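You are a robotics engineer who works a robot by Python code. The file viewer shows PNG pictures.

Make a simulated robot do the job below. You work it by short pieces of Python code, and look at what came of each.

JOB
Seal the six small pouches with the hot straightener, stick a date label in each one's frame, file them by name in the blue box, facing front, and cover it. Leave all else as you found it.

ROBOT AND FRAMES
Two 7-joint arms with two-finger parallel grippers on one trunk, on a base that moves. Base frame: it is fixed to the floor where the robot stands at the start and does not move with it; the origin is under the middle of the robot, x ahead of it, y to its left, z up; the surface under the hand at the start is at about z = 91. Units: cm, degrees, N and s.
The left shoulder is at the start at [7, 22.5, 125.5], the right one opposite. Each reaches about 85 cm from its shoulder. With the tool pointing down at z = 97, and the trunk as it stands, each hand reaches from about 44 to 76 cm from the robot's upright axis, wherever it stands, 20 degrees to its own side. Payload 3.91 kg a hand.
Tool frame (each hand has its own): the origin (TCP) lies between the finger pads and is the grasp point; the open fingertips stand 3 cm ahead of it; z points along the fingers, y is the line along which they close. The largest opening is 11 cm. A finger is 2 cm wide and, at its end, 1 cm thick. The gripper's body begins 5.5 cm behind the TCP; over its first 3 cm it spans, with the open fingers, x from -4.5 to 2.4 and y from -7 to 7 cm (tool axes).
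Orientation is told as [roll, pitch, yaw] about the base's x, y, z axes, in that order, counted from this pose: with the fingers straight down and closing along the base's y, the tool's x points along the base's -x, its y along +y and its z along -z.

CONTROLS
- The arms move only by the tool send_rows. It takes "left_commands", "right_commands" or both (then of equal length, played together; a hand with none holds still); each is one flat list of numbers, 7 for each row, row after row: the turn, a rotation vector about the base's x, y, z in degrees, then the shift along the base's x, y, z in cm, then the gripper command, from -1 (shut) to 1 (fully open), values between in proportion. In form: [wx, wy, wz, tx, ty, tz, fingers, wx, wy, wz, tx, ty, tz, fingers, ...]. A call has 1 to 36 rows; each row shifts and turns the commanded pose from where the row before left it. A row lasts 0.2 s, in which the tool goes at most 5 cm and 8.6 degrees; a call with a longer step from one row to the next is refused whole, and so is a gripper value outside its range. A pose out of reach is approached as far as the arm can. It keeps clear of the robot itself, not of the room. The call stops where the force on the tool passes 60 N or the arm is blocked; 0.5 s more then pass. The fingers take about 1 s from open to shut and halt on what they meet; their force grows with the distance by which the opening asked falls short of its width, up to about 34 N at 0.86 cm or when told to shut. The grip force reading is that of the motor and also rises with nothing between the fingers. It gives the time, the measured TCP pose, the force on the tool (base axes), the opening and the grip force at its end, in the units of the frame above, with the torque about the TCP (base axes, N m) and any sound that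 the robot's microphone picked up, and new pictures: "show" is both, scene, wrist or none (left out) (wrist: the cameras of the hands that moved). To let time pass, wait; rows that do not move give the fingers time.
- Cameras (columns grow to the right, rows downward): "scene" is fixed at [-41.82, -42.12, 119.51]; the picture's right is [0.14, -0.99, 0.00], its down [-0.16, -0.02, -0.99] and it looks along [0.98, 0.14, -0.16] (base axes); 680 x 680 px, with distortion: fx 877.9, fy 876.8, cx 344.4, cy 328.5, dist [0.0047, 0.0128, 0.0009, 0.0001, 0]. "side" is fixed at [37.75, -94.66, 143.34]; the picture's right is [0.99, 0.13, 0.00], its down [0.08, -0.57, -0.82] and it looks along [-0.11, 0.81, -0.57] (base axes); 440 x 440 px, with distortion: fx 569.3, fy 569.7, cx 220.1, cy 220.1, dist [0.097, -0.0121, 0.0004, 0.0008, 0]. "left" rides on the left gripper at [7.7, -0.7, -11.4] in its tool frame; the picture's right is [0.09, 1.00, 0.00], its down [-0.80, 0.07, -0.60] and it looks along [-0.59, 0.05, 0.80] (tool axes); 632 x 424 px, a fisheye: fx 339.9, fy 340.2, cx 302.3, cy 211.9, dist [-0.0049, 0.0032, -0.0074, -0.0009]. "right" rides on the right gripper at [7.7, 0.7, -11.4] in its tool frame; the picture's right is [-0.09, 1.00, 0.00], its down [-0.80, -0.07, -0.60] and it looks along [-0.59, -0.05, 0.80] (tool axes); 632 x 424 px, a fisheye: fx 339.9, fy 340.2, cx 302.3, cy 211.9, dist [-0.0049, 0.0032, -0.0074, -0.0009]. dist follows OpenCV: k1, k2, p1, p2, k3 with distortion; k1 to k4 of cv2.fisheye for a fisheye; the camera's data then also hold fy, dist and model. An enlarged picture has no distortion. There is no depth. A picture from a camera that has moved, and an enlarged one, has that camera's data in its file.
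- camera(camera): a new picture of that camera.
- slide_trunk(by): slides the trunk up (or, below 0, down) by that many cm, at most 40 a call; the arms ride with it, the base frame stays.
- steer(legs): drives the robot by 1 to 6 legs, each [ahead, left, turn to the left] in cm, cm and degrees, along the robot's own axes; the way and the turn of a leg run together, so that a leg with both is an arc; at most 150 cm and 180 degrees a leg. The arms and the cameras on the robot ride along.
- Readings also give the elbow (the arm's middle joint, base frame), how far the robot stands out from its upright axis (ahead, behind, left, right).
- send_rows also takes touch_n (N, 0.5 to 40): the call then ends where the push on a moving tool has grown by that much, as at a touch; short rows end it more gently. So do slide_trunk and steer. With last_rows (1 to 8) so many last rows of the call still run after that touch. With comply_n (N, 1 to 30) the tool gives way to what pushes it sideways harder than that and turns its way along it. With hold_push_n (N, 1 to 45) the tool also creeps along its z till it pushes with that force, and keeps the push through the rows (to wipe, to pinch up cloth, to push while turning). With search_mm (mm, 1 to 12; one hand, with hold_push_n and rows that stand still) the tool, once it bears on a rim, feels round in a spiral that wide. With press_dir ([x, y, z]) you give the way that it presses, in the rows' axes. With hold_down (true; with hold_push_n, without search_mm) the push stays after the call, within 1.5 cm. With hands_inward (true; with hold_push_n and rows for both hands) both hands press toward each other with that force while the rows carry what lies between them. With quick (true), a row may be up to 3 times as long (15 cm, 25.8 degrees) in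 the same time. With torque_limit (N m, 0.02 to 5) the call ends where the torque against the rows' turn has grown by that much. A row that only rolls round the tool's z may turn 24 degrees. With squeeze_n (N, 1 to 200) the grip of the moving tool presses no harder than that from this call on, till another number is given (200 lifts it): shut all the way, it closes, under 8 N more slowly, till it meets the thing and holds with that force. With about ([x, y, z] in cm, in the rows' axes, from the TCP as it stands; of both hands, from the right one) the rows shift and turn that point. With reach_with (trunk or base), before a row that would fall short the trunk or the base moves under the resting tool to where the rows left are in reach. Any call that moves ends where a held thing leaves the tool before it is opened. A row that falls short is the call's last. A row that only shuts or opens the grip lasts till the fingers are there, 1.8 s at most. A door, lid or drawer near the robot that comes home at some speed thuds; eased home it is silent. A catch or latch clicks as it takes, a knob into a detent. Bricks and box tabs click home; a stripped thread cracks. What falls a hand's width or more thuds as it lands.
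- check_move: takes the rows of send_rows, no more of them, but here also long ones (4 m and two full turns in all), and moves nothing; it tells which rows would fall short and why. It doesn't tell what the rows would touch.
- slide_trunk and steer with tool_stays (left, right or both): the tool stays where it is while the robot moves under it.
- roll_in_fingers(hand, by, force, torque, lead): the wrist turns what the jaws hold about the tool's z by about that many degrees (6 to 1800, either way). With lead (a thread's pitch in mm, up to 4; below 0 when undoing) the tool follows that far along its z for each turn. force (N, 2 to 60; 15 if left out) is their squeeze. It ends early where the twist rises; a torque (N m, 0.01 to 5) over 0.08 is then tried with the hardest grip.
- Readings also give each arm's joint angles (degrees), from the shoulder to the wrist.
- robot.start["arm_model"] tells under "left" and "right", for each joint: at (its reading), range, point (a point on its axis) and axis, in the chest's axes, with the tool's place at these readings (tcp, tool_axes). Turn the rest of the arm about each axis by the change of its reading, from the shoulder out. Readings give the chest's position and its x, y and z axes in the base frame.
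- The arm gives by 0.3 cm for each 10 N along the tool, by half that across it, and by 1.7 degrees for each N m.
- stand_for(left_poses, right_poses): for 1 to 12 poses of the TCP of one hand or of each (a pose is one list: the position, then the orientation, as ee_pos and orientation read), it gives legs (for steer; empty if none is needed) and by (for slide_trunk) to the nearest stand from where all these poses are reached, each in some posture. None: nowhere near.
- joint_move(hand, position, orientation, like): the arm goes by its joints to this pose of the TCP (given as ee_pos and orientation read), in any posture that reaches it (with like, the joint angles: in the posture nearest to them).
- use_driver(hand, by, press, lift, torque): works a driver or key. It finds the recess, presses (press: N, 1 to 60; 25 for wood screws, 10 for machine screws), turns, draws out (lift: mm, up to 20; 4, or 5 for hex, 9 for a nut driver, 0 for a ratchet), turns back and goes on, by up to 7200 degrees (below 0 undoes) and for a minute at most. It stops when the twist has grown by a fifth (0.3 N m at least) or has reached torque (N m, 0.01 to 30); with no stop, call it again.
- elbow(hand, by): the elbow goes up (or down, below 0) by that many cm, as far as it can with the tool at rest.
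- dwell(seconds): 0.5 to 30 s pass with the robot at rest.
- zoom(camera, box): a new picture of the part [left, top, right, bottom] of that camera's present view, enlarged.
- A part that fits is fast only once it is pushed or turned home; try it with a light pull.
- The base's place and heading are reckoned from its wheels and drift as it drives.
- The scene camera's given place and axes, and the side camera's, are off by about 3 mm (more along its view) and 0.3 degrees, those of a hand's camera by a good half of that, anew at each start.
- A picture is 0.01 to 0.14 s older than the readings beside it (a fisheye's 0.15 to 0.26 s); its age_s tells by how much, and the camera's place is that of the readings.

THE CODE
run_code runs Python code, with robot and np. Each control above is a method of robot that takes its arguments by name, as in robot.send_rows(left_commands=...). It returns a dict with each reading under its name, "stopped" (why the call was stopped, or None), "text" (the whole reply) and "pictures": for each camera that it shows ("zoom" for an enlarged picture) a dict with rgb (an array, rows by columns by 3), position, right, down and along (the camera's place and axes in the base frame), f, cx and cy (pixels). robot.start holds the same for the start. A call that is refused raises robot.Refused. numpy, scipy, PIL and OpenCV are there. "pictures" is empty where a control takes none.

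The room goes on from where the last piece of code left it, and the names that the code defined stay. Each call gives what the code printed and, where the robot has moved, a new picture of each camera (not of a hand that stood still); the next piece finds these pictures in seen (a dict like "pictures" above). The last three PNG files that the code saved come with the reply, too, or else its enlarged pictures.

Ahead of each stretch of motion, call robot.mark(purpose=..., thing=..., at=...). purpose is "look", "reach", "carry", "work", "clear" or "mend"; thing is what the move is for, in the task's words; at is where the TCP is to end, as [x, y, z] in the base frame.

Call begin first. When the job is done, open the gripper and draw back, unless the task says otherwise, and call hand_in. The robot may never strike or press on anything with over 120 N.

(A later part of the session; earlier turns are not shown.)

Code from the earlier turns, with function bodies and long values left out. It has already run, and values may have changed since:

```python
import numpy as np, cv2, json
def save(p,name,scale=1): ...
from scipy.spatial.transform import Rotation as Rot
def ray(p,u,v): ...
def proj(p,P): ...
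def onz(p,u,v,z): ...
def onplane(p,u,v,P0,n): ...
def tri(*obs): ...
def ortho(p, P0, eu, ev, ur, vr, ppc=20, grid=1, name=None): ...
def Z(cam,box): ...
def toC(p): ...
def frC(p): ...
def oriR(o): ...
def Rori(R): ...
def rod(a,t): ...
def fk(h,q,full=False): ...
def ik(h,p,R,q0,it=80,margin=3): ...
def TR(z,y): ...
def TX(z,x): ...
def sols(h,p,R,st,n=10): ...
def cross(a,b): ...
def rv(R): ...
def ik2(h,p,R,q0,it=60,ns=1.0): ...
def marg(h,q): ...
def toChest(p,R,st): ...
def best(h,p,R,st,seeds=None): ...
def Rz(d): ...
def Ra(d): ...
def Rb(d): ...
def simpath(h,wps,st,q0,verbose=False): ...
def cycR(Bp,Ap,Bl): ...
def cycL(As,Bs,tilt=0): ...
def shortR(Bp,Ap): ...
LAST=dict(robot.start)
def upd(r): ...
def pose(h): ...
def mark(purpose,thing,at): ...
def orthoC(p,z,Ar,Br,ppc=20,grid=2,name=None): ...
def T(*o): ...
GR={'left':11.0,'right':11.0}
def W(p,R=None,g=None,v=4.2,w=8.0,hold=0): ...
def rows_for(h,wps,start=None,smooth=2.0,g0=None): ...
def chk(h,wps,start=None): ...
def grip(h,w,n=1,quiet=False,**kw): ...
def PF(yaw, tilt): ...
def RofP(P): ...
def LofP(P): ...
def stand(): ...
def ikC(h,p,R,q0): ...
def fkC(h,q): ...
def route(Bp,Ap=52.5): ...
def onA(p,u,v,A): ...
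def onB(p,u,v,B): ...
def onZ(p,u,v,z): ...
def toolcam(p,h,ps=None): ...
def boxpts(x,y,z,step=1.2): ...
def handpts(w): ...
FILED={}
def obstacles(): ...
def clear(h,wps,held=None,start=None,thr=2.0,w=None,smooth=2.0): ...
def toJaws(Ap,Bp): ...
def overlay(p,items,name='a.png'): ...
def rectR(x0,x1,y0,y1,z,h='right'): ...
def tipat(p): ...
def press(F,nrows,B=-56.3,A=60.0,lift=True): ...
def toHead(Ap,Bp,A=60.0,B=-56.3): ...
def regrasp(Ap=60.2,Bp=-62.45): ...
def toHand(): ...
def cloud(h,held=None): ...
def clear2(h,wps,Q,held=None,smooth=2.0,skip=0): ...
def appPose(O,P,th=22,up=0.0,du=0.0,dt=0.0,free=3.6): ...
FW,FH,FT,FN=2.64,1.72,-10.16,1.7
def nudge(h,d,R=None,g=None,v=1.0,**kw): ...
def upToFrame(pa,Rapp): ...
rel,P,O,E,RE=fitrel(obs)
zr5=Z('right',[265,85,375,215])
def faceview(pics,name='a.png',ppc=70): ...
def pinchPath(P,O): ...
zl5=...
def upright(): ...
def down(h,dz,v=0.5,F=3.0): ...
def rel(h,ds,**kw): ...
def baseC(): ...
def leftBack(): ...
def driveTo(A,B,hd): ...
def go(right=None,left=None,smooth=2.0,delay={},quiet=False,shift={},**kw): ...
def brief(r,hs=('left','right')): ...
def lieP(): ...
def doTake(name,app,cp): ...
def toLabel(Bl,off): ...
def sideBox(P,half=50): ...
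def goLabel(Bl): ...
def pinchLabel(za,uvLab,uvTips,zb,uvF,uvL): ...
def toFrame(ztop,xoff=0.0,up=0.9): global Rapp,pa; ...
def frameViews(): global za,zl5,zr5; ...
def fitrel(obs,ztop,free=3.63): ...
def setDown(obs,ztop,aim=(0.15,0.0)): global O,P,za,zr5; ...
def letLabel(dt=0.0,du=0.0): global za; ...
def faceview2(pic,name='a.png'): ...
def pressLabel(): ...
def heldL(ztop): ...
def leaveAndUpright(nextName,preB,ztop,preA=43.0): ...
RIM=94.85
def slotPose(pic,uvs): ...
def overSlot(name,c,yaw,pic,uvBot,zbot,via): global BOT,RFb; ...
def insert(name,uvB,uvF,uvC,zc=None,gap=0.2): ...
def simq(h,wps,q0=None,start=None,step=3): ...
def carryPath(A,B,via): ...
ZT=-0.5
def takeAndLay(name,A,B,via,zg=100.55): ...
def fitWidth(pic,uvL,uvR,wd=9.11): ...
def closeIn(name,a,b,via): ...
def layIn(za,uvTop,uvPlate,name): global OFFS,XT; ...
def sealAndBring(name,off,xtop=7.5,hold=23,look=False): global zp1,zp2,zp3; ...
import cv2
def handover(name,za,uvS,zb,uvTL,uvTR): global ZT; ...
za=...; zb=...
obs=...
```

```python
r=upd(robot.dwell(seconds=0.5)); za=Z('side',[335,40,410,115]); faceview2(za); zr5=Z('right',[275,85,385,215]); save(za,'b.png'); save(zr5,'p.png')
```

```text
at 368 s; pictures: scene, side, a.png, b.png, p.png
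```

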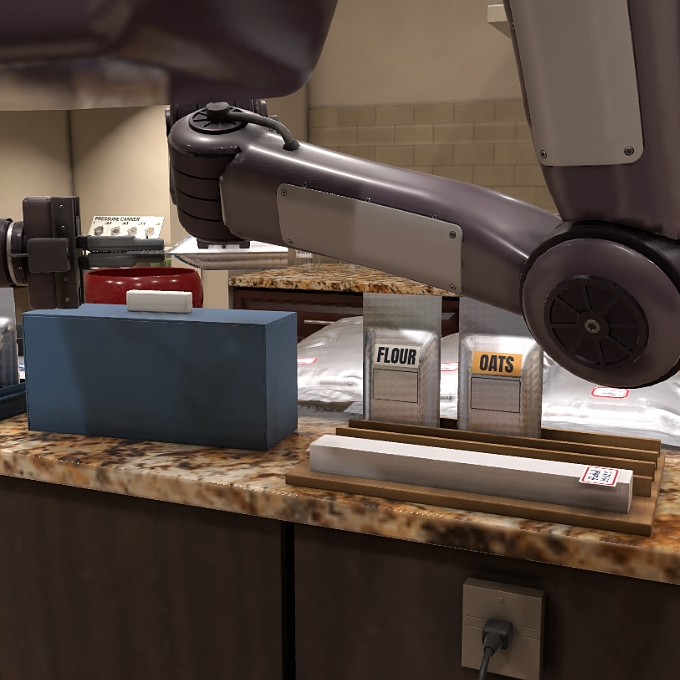

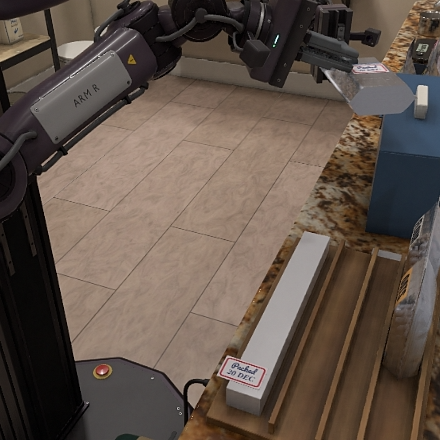

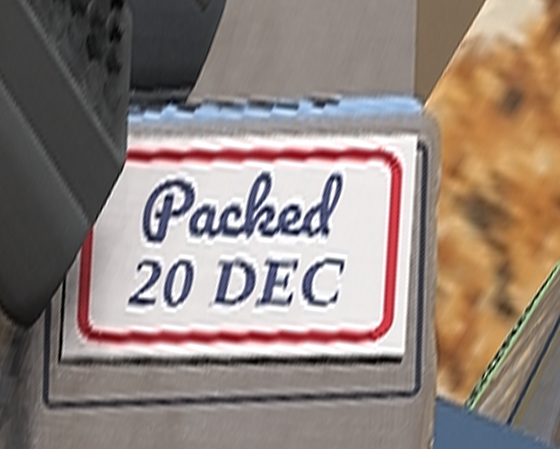

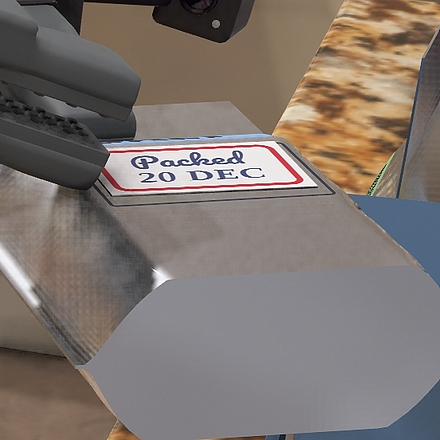

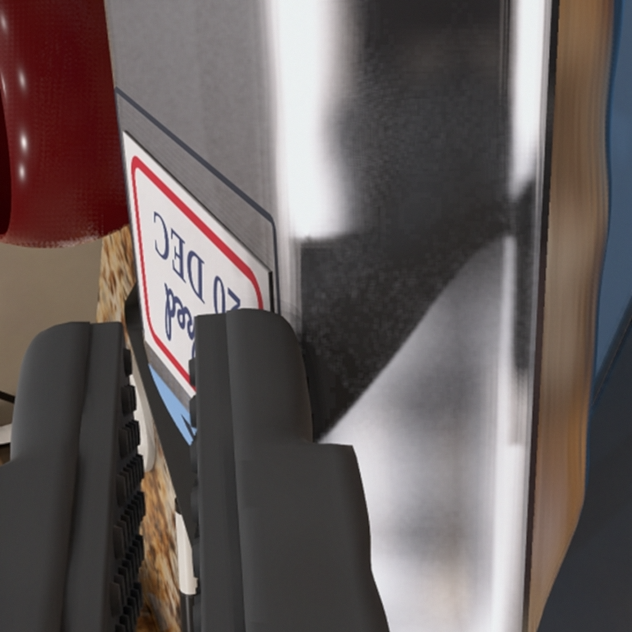

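```python
Fc=O+P@[0,FT,-0.15]; Rp=TX(P[:,0],-P[:,1]); p0,R0r=pose('right')
w=[W(p0+P@[-3.2,0,0.1],R0r,g=GR['right'],v=2),W(Fc+P@[-9.5,0.3,0.6],Rot.from_rotvec(0.7*rv(Rp@R0r.T)).as_matrix()@R0r,g=5.4,v=1.3,w=4.5),W(Fc+P@[-8.8,0.3,0],Rp,v=0.5),W(Fc+P@[-1.3,0.3,0],Rp,v=2.5),W(Fc+P@[-1.3,0.3,-0.45],Rp,v=0.4,hold=3)]
k=chk('right',w); print(k)
if 'every' in k:
    mark('mend','date label',w[-1]['p']); r=go(right=w,smooth=1)
    print(toC(LAST['right_mean force']),toC(LAST['left_mean force']))
    za=Z('side',[335,40,410,115]); zl5=Z('left',[290,60,380,150]); zr5=Z('right',[200,85,330,215])
```

```text
every row is in reach
t=370.9 | r p=[ 49.52  -3.98 113.13] w=5.43 gf=0 F=[-0.9  0.1  0.9] q=[ 23  10 -81  93  46 -16 -73]
[ 0.18 -0.06  0.12] [ 0.02 -0.01 -0.04]
at 371 s; pictures: scene, right, side, 511_zoom.png, 512_zoom.png, 513_zoom.png
```

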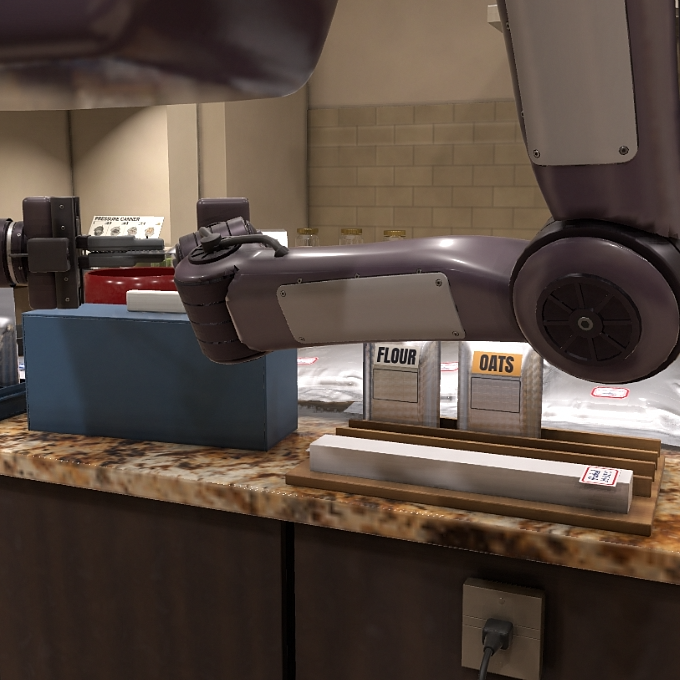

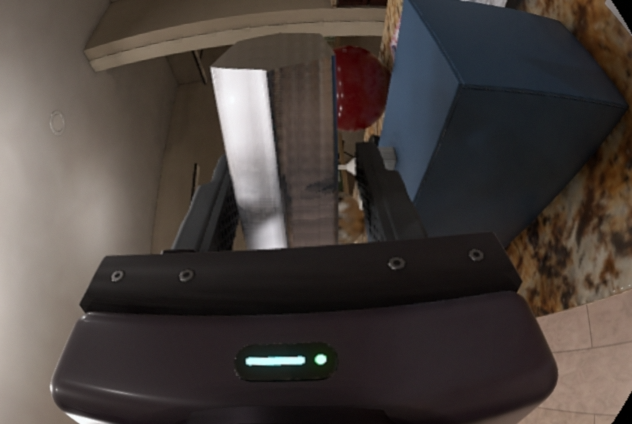

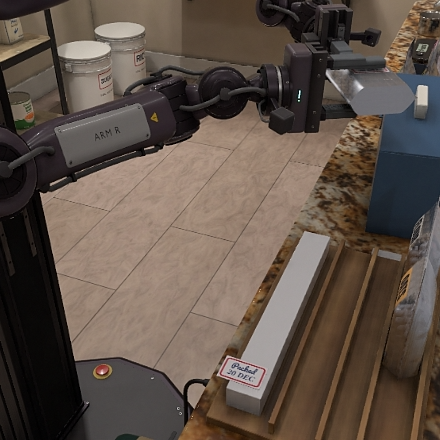

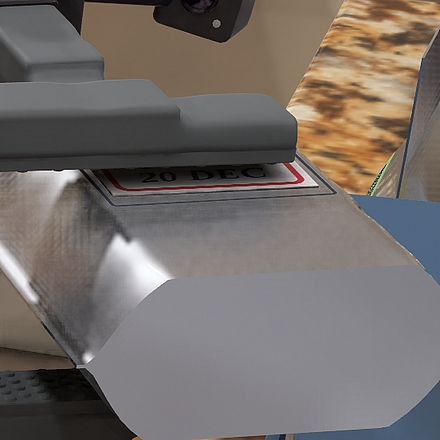

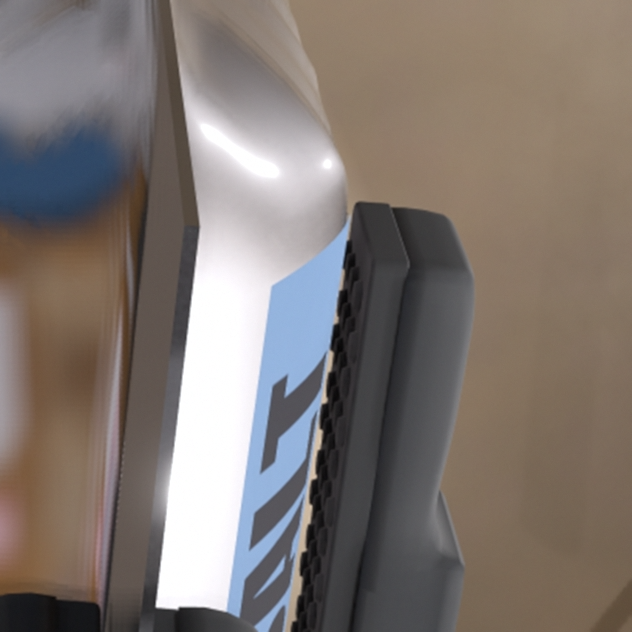

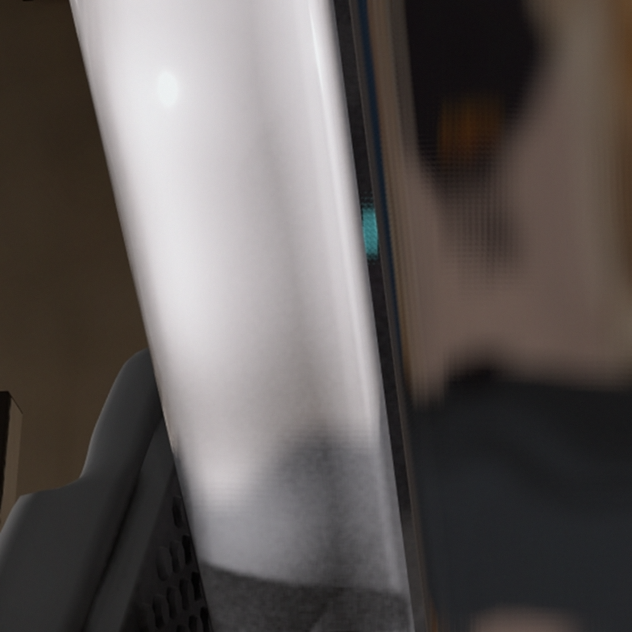

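```python
ref=za['rgb'].mean(2).astype(np.float32)
def sag():
    z=Z('side',[335,40,410,115]); g=z['rgb'].mean(2).astype(np.float32)
    t=ref[255:300,330:435]; m=cv2.matchTemplate(g[240:325,322:440],t,cv2.TM_CCOEFF_NORMED); y,x=np.unravel_index(m.argmax(),m.shape); return z,y-15,x-8
n=P[:,2]; tot=0
for st in (0.22,0.1,0.1,0.1,0.1):
    r=rel('right',[-n*st,[0,0,0],[0,0,0]]); tot+=st; za,dy,dx=sag(); Fm=toC(LAST['right_mean force']); print(round(tot,2),pose('right')[0],dy,dx,Fm,toC(LAST['left_mean force']))
    if dy>=2 or Fm[2]>0.7: break
```

```text
0.22 [ 49.58  -3.92 112.83] 0 -1 [ 0.2   0.05 -0.14] [ 0.02 -0.04  0.07]
0.32 [ 49.51  -3.69 112.82] 2 1 [-0.04 -0.05 -0.29] [ 0.52 -0.12  0.32]
at 372 s; pictures: scene, right, side, 516_zoom.png, 518_zoom.png
```

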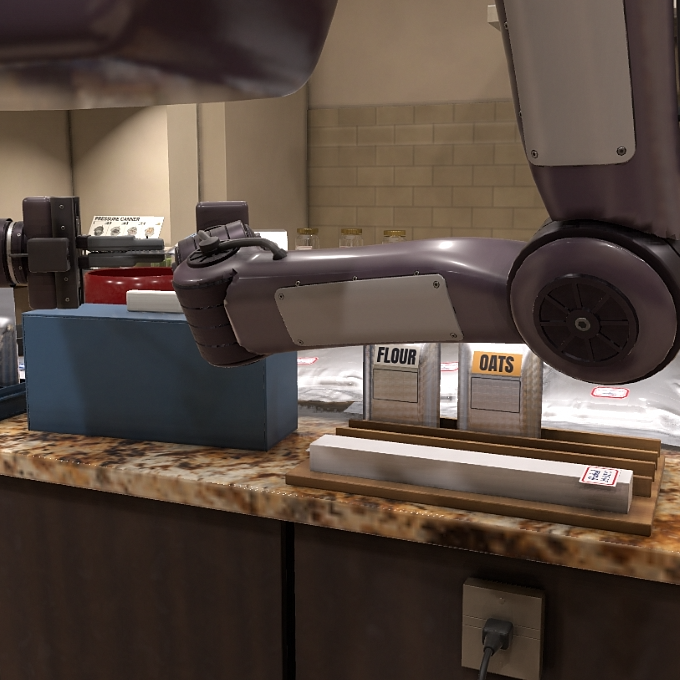

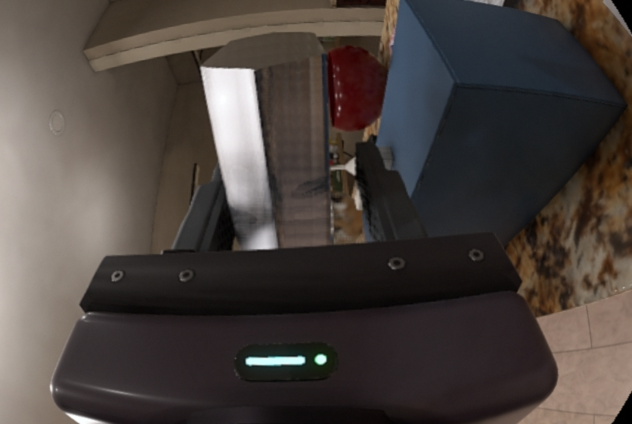

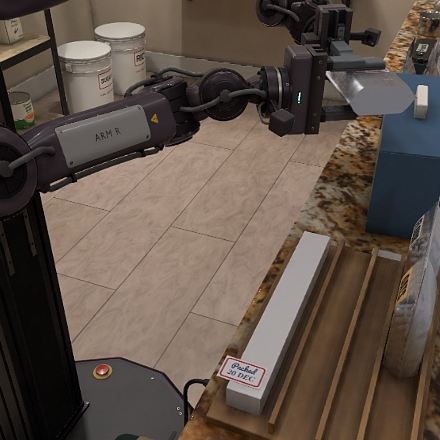

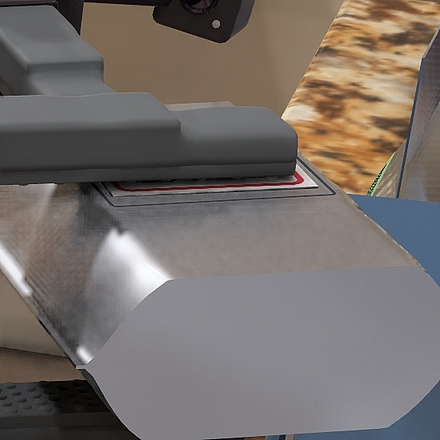

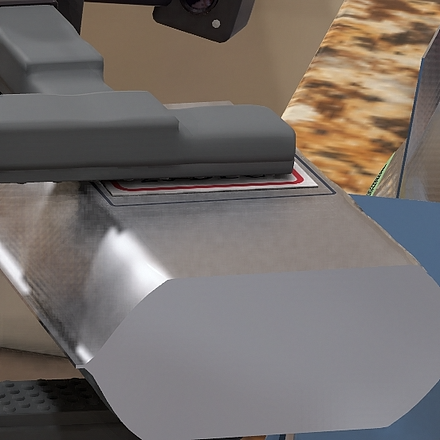

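```python
def lineY(g,xs,y0,y1):
    out=[]
    for x in xs:
        c=g[y0:y1,x-2:x+3].mean(1); w=np.maximum(0,np.median(c)-c-8); out.append(y0+(w*np.arange(len(c))).sum()/max(w.sum(),1e-6))
    return np.array(out)
def sag():
    z=Z('side',[335,40,410,115]); g=z['rgb'].mean(2)
    return z,lineY(g,[130,150,170],199,222).mean()-lineY(ref,[130,150,170],199,222).mean()
print(sag()[1])
for st in (0.1,0.1,0.1):
    r=rel('right',[-n*st,[0,0,0],[0,0,0]]); tot+=st; za,dy=sag(); Fm=toC(LAST['right_mean force']); print(round(tot,2),pose('right')[0],'dy %.1f'%dy,Fm,toC(LAST['left_mean force']))
    if dy>=1.0 or Fm[2]>0.7: break
```

```text
-0.03741684285643032
0.42 [ 49.54  -3.86 112.87] dy 3.2 [-0.83 -0.02  0.95] [ 0.52  0.12 -0.11]
at 373 s; pictures: scene, side, 520_zoom.png, 522_zoom.png
```

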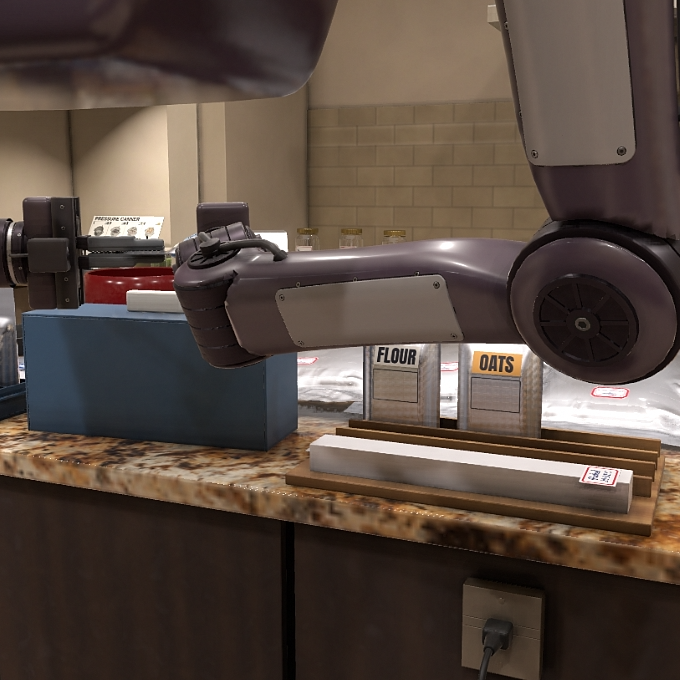

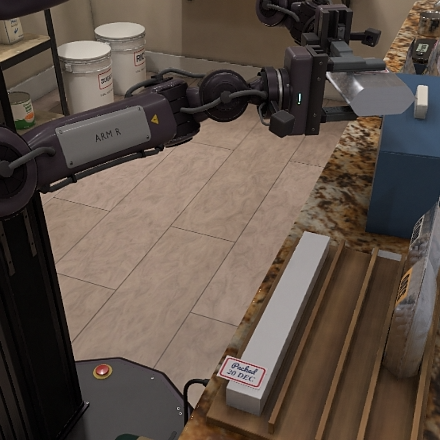

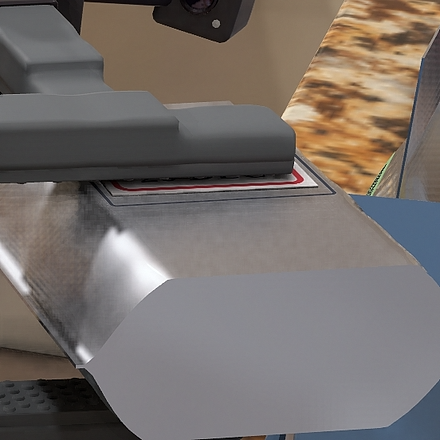

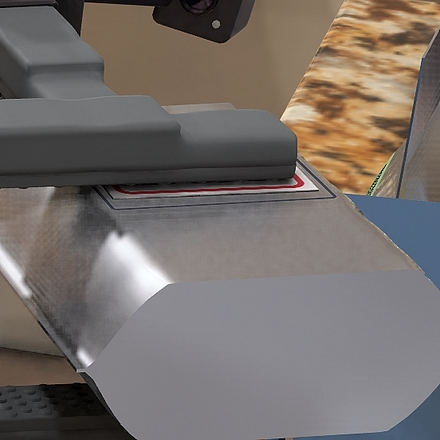

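```python
mark('mend','date label',pose('right')[0]+P@[0,-0.25,0])
r=rel('right',[P@[0,-0.125,0]]*2+[[0,0,0]]*2); za,dy=sag(); print(pose('right')[0],dy,toC(LAST['right_mean force'])); faceview2(za); save(za,'b.png')
```

```text
[ 49.51  -4.06 112.64] 1.7548839856434597 [-0.35  0.99  1.63]
at 374 s; pictures: scene, side, a.png, b.png
```

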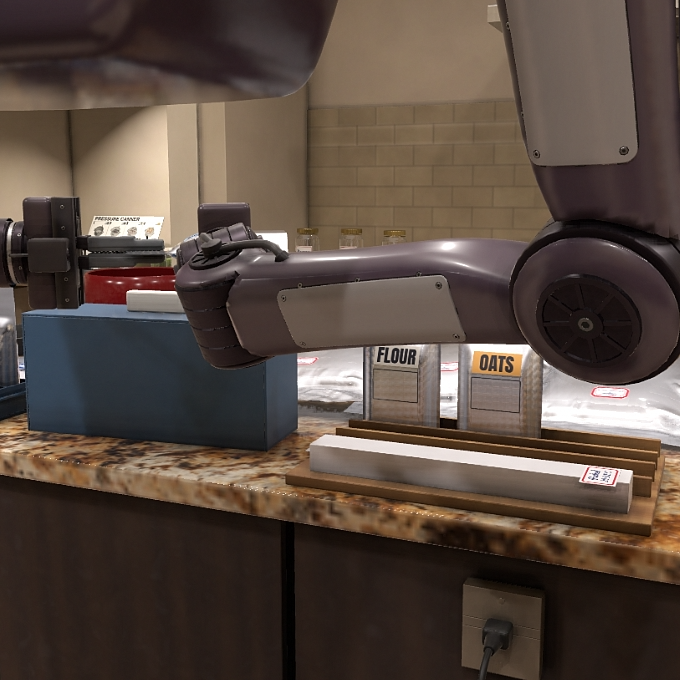

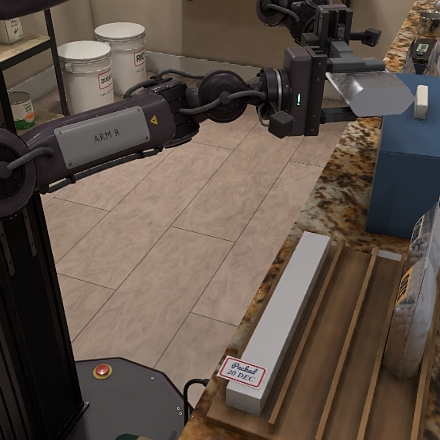

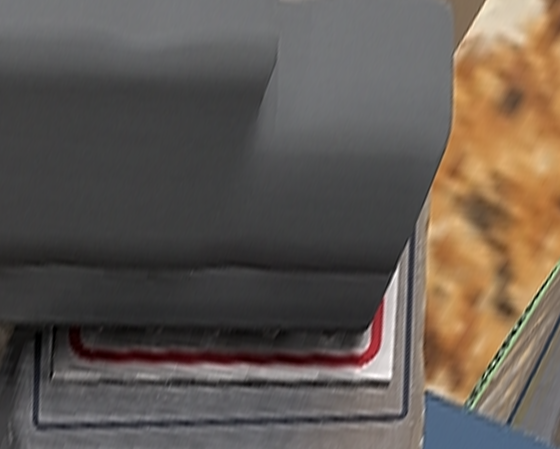

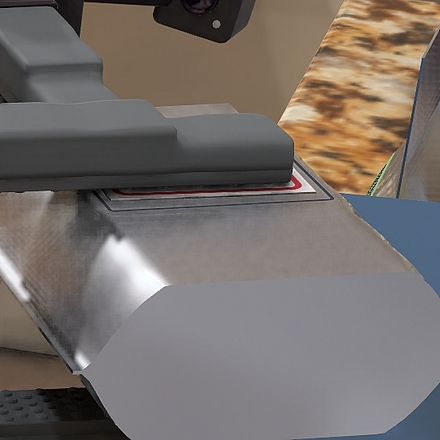

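```python
mark('mend','date label',pose('right')[0]+P@[0,-0.22,0])
r=rel('right',[P@[0,-0.11,0.015]]*2+[[0,0,0]]*2); za,dy=sag(); print(pose('right')[0],dy,toC(LAST['right_mean force'])); faceview2(za); save(za,'b.png')
```

```text
[ 49.75  -4.22 112.83] -0.20161635111429632 [-0.56  0.62  1.62]
at 375 s; pictures: scene, side, a.png, b.png
```

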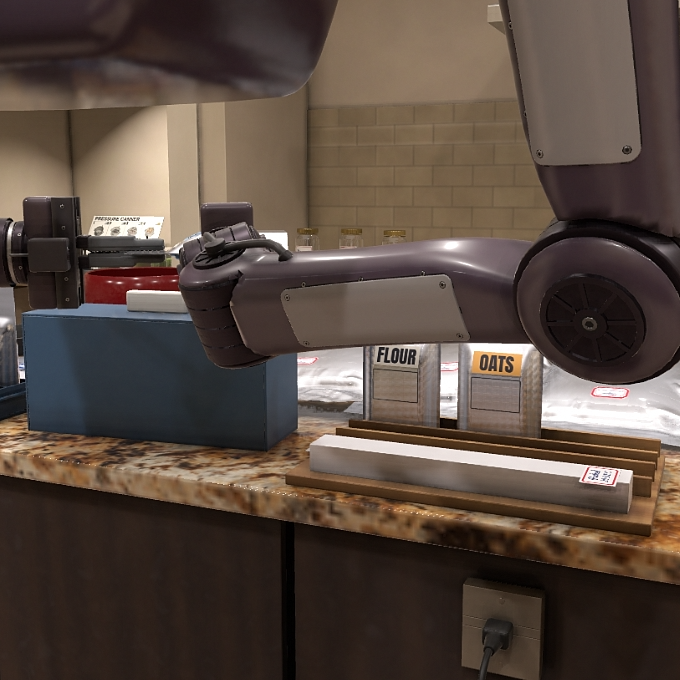

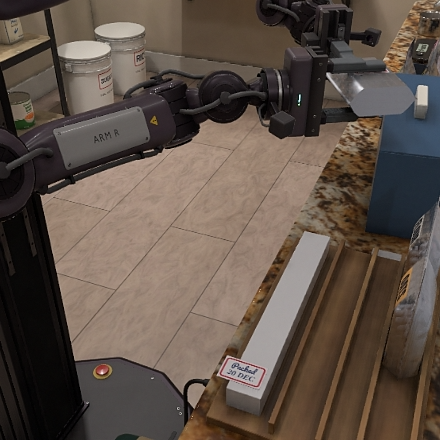

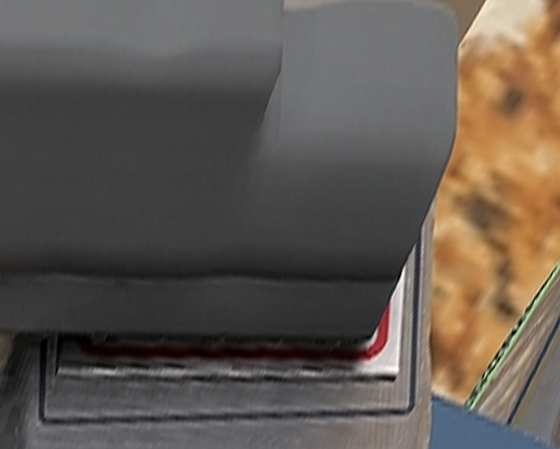

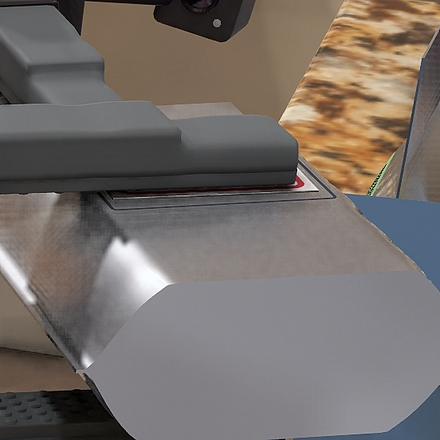

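```python
tg=pose('right')[0]+P@[0.3,0.4,0.8]
mark('work','date label',tg); rel('right',[P@[0,0,0.5],P@[0.3,0.4,0.3]])
grip('right',0,squeeze_n=20,quiet=True); r=grip('right',0,n=4); brief(r,['left'])
mark('clear','date label',tg+Rp@[0,0,-8.5]); grip('right',6.0,squeeze_n=200,quiet=True)
za=Z('side',[335,40,410,115]); faceview2(za)
```

```text
t=378.3 | r p=[ 49.83  -3.74 113.46] w=3.79 gf=19 F=[0.5 0.8 1.7] q=[ 23  10 -81  92  46 -16 -72]
t=378.3 | l p=[ 45.52   4.56 113.52] w=0.07 gf=34 F=[-0.1 -0.8  1.2] q=[  61   80 -118  103   42   42  -21]
at 379 s; pictures: scene, right, side, a.png
```

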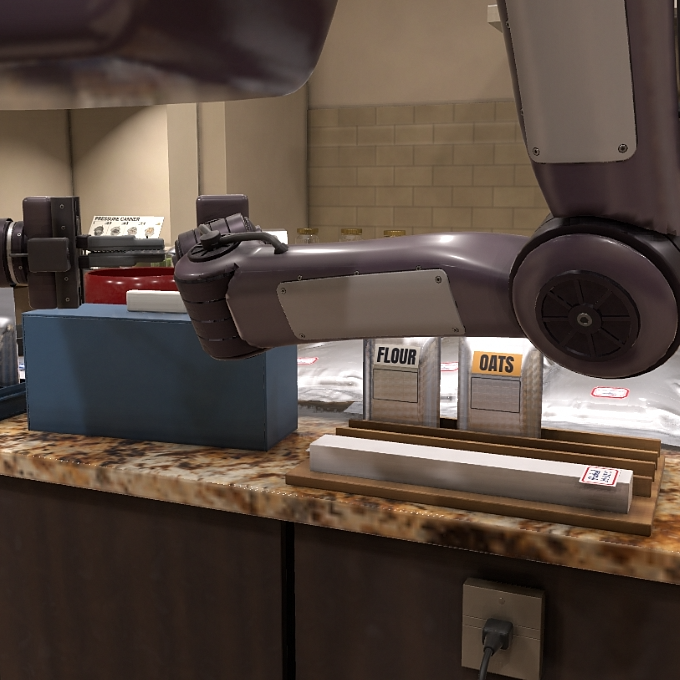

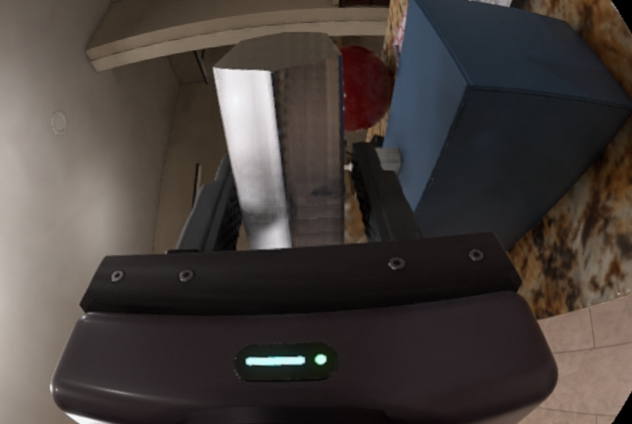

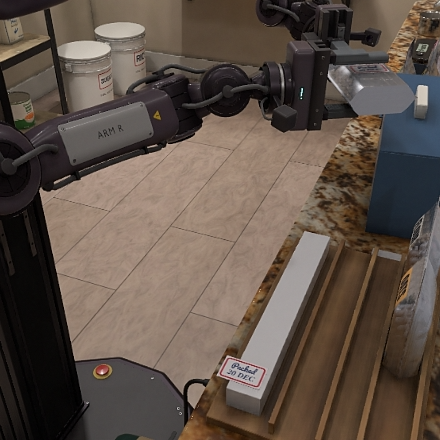

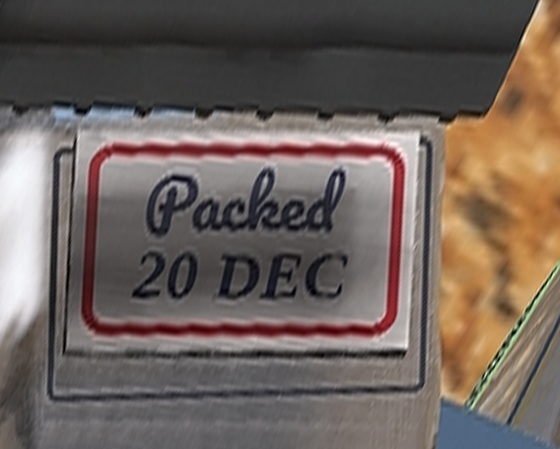

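```python
if leaveAndUpright('SALT',-29.4,ZT):
    mark('carry','SALT pouch',[45,38,117.5]); driveTo(2.2,17.5,0.0)
    zb1=Z('left',[140,0,330,250]); z2=Z('right',[0,0,632,300]); ZCV=robot.camera(camera='right')['pictures']['right']
```

```text
every row is in reach every row is in reach (17, {}) (22, {})
t=385.4 | r p=[ 43.15 -29.34 101.4 ] w=10.27 gf=0 F=[-0.8 -1.   0.2] q=[  -4   25  -71   92   72    3 -157] | l p=[ 44.81   1.1  117.44] w=0.07 gf=34 F=[-0.1  0.6 -2.4] q=[ 123   46 -127  117  -69   14 -114]
stop None base (array([ 1.66, 16.61]), -0.09999999999999964)
at 389 s; pictures: scene, right, left, side, 541_zoom.png, 542_zoom.png
```

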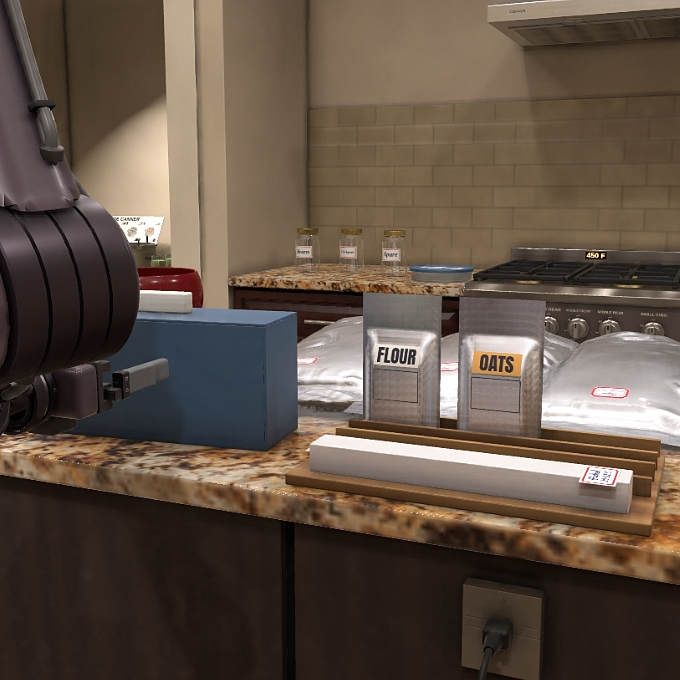

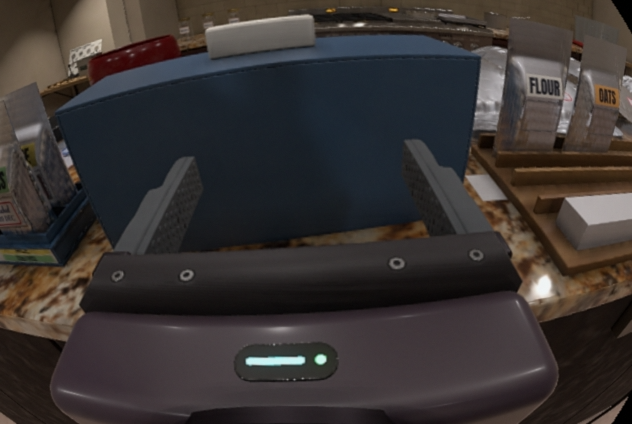

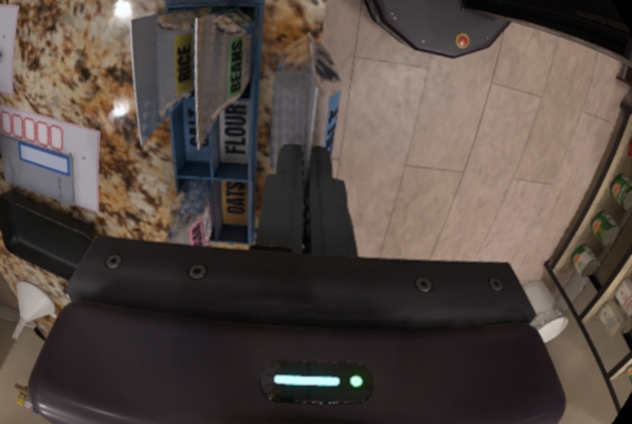

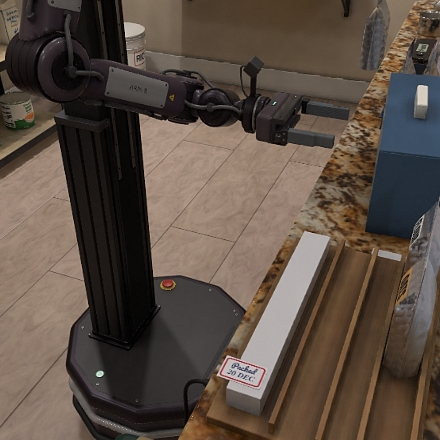

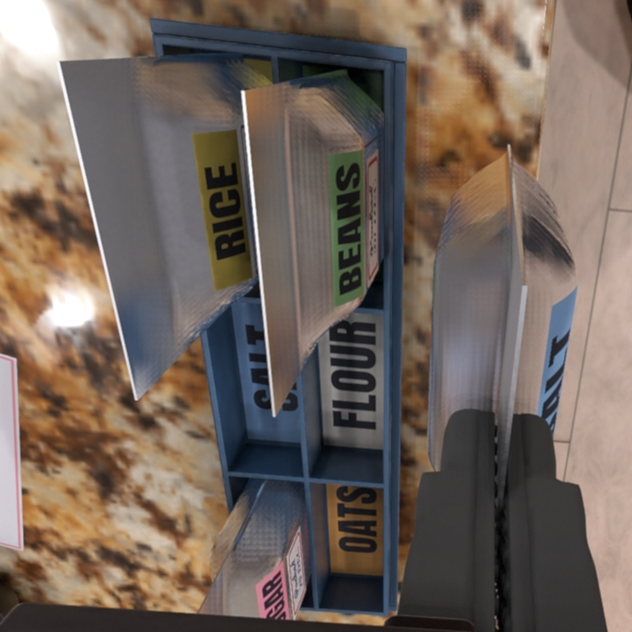

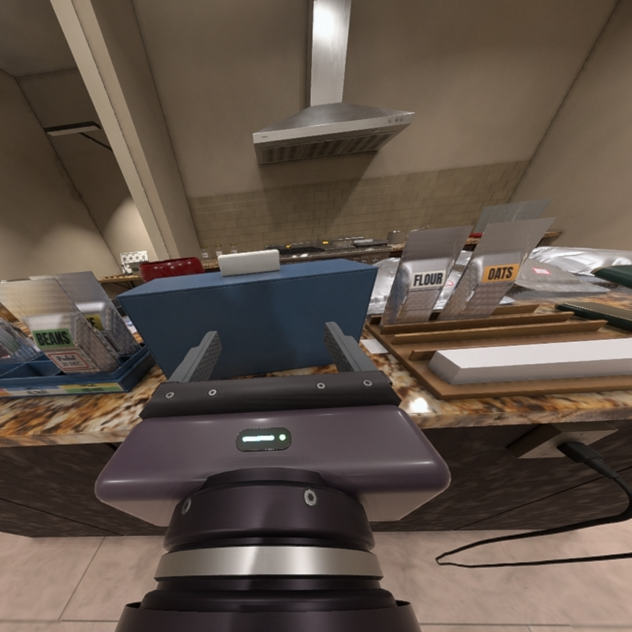

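```python
for n_,uv,z in (('SALT bL',(228,471),RIM),('SALT fL',(303,478),RIM),('FL fL',(383,483),RIM),('FL fR',(383,313),RIM),('RICE bR',(161,44),RIM),('RICE fR',(272,56),RIM),('OATS fL',(383,610),RIM),('Rtop R',(61,62),107.8),('Rtop L',(136,400),107.8),('Btop R',(243,90),107.8),('Btop L',(275,416),107.8),('SUGAR edge',(264,483),94.85)):
    print(n_,onZ(zb1,*uv,z))
print(pose('left'))
z1=Z('right',[0,70,110,280]); z2=Z('right',[190,0,330,80])
```

```text
SALT bL [58.71 50.91 94.85]
SALT fL [54.5  51.02 94.85]
FL fL [49.94 50.97 94.85]
FL fR [49.87 41.21 94.85]
RICE bR [58.63 31.26 94.85]
RICE fR [54.26 31.26 94.85]
OATS fL [50.01 60.74 94.85]
Rtop R [ 56.25  31.38 107.8 ]
Rtop L [ 56.37  40.52 107.8 ]
Btop R [ 51.79  31.58 107.8 ]
Btop L [ 51.88  40.71 107.8 ]
SUGAR edge [56.76 51.54 94.85]
(array([ 44.66,  37.57, 117.46]), array([[-0.  , -1.  , -0.01],
       [-1.  ,  0.  , -0.  ],
       [ 0.  ,  0.01, -1.  ]]))
at 389 s; pictures: 545_zoom.png, 546_zoom.png
```

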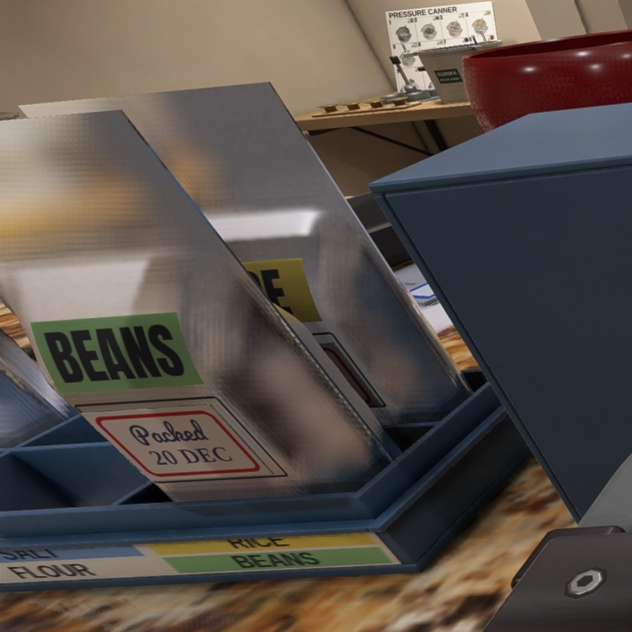

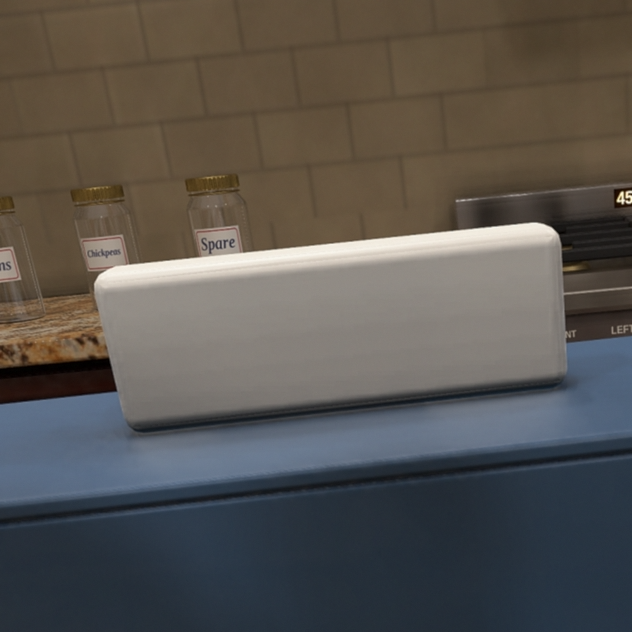

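```python
FILED.update(BEANS=(51.85,36.15),RICE=(56.3,35.95),SUGAR=(56.75,56.05))
if overSlot('SALT',np.array([56.55,46.09,RIM]),-0.3,zb1,(509,145),16.0,[[-11,-0.3,5.0],[-7.5,-0.05,4.0],[0,-0.05,1.6]]):
    zb1=Z('left',[245,0,375,150])
```

```text
slot [56.55 46.09 94.85] yaw -0.3 bot [ 0.07 -0.1  16.  ] tg [ 56.45  46.16 111.55]
every row is in reach (10, {('held', 'BEANS'): (0.7, 3), ('held', 'BEANStop'): (0.7, 4), ('held', 'SUGAR'): (0.7, 9), ('held', 'RICE'): (1.0, 7), ('held', 'SUGARtop'): (0.7, 9), ('held', 'RICEtop'): (1.0, 6), ('held', 'box'): (0.6, 7)})
t=390.7 | l p=[ 56.45  46.15 111.48] w=0.07 gf=34 F=[-0.2  0.3 -1.9] q=[ 108   42 -128   83  -66   16 -140]
at 391 s; pictures: scene, right, left, side, 549_zoom.png
```

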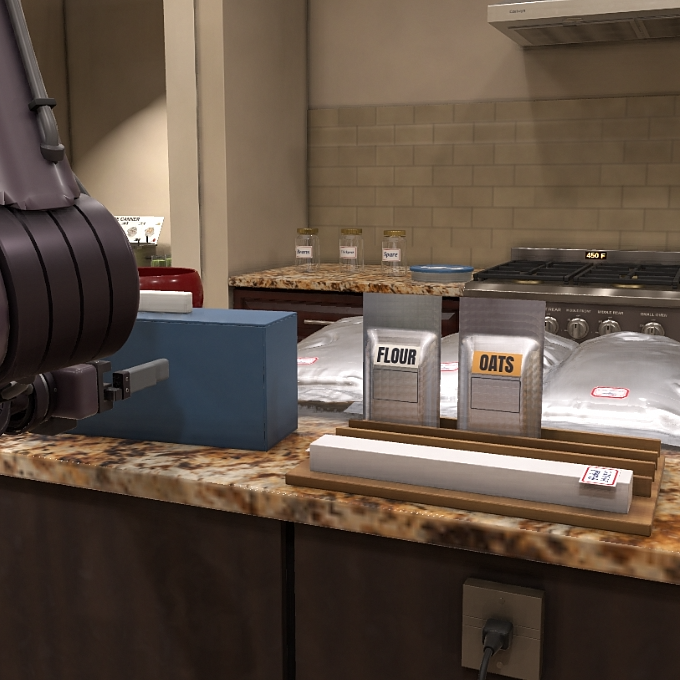

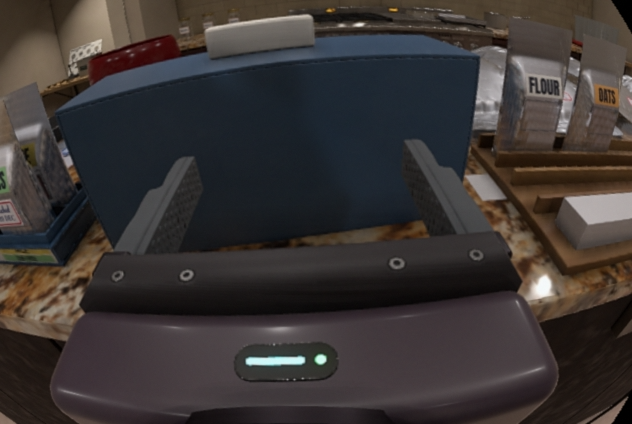

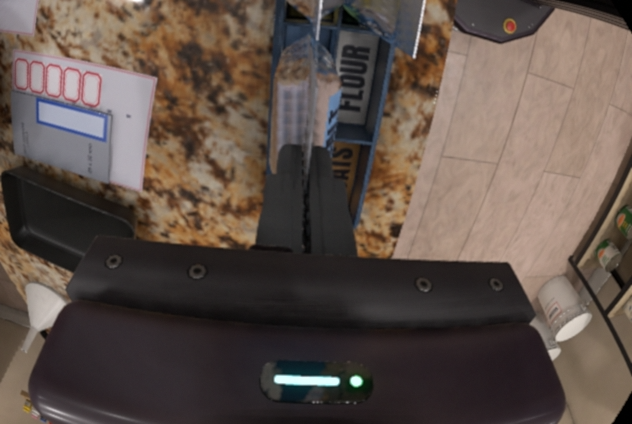

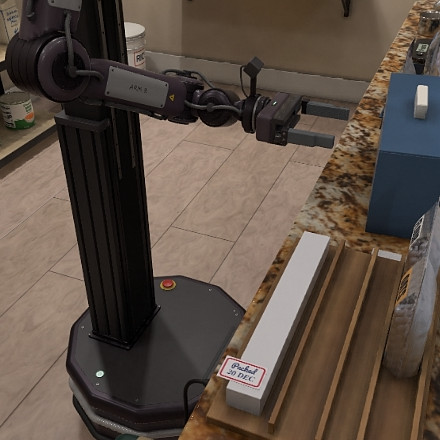

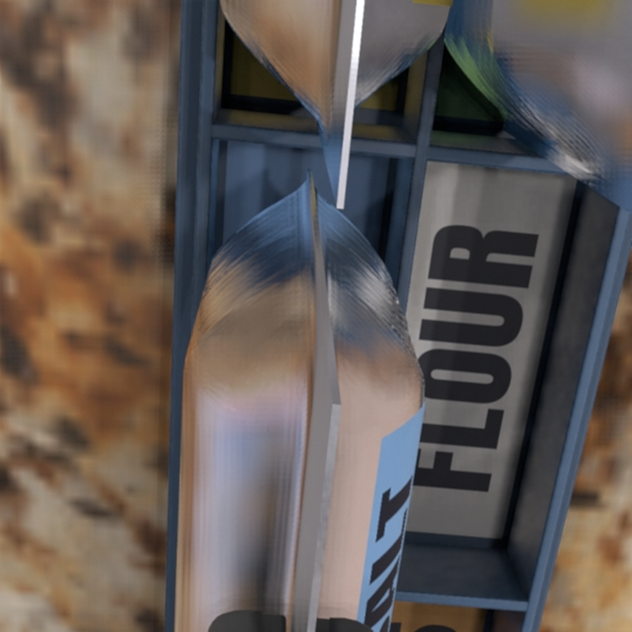

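```python
ok=insert('SALT',(219,138),(414,158),(310,170),gap=0.24); print(ok,pose('left')[0][2]-BOT[2]); zb1=Z('left',[245,0,375,150])
```

```text
ends [58.26 41.11 94.85] [54.14 41.15 94.85] corner [56.33 41.47 95.48] shift [-0.13 -0.1   0.  ]
t=393.8 | l p=[ 56.36  45.96 106.99] w=0.07 gf=34 F=[0.4 0.2 0. ] q=[ 102   40 -128   81  -61   13 -139]
True 90.99
at 394 s; pictures: scene, right, left, side, 553_zoom.png
```

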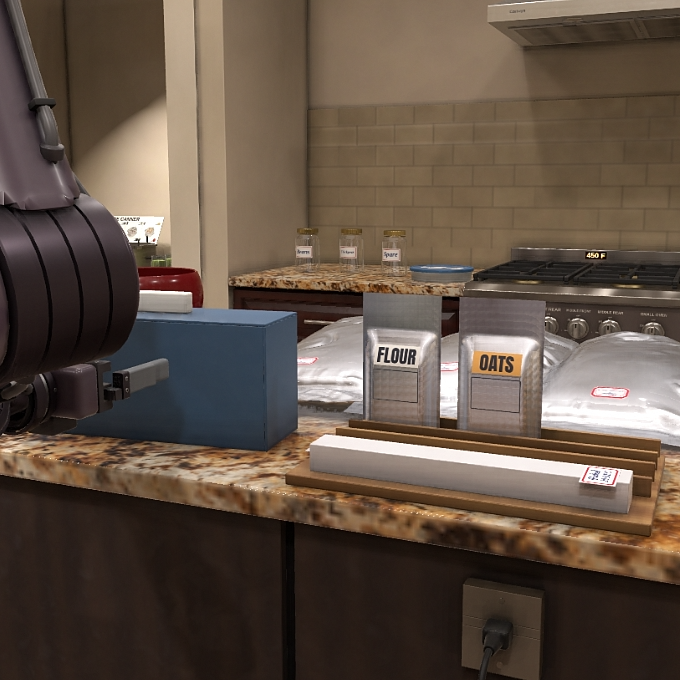

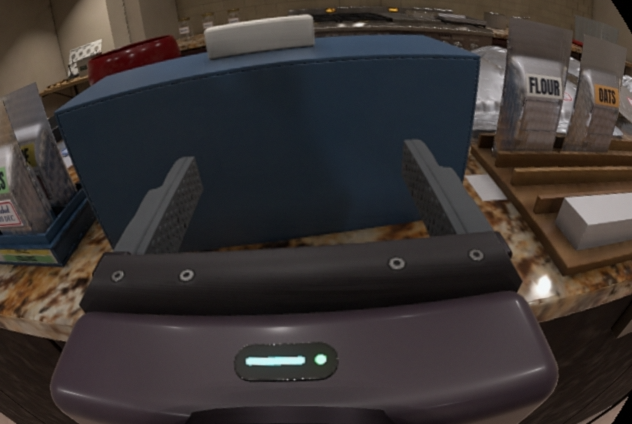

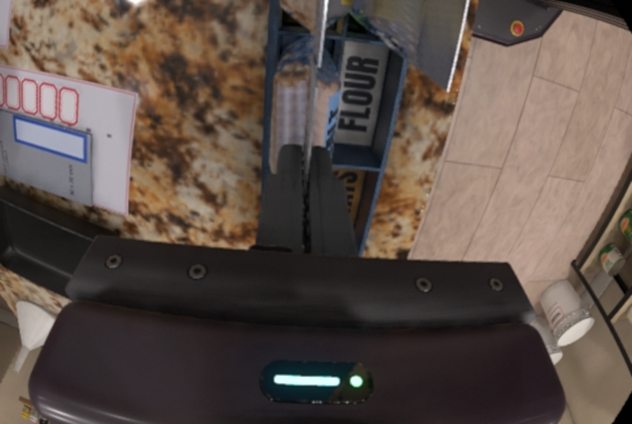

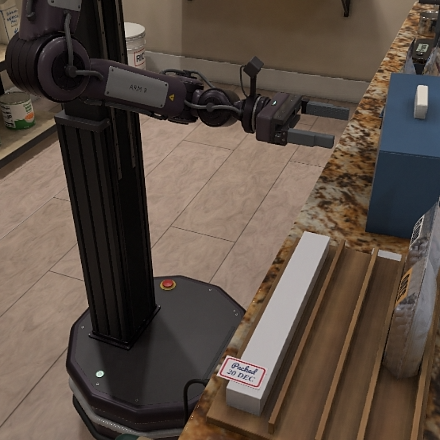

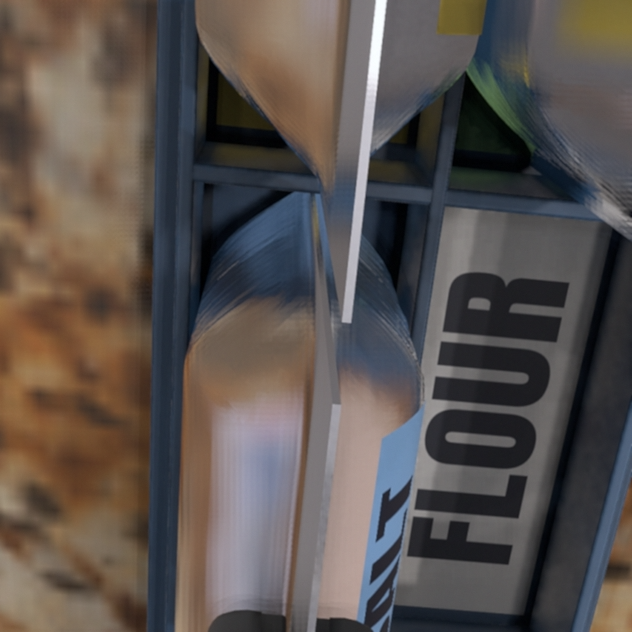

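```python
FILED['SALT']=(56.4,46.0)
wl=leftBack(); k=chk('left',wl); c=clear('left',wl[1:],start=(wl[0]['p'],wl[0]['R']),w=2.6); print(k,c)
if 'every' in k and not c[1]:
    mark('clear','SALT pouch',wl[-1]['p']); grip('left',2.6); go(left=wl)
    mark('reach','OATS pouch',[43.2,-29.4,101.3]); driveTo(2.1,-19.9,0.0)
    za=Z('right',[100,0,500,250]); print(pose('right'))
```

```text
every row is in reach (21, {})
t=394.6 | l p=[ 56.39  45.93 106.92] w=2.60 gf=0 F=[-0.4  0.1  0.4] q=[ 102   40 -128   81  -61   14 -139]
t=400.2 | l p=[ 40.07  40.36 114.  ] w=2.60 gf=0 F=[ 0.5 -1.2  0.5] q=[  72   88 -133  112   39   43  -28]
stop None base (array([  2.3 , -21.09]), 0.3000000000000007)
(array([ 43.47, -29.62, 101.35]), array([[-0.  ,  0.02,  1.  ],
       [ 0.  , -1.  ,  0.02],
       [ 1.  ,  0.  ,  0.  ]]))
at 404 s; pictures: scene, right, left, side, 560_zoom.png
```

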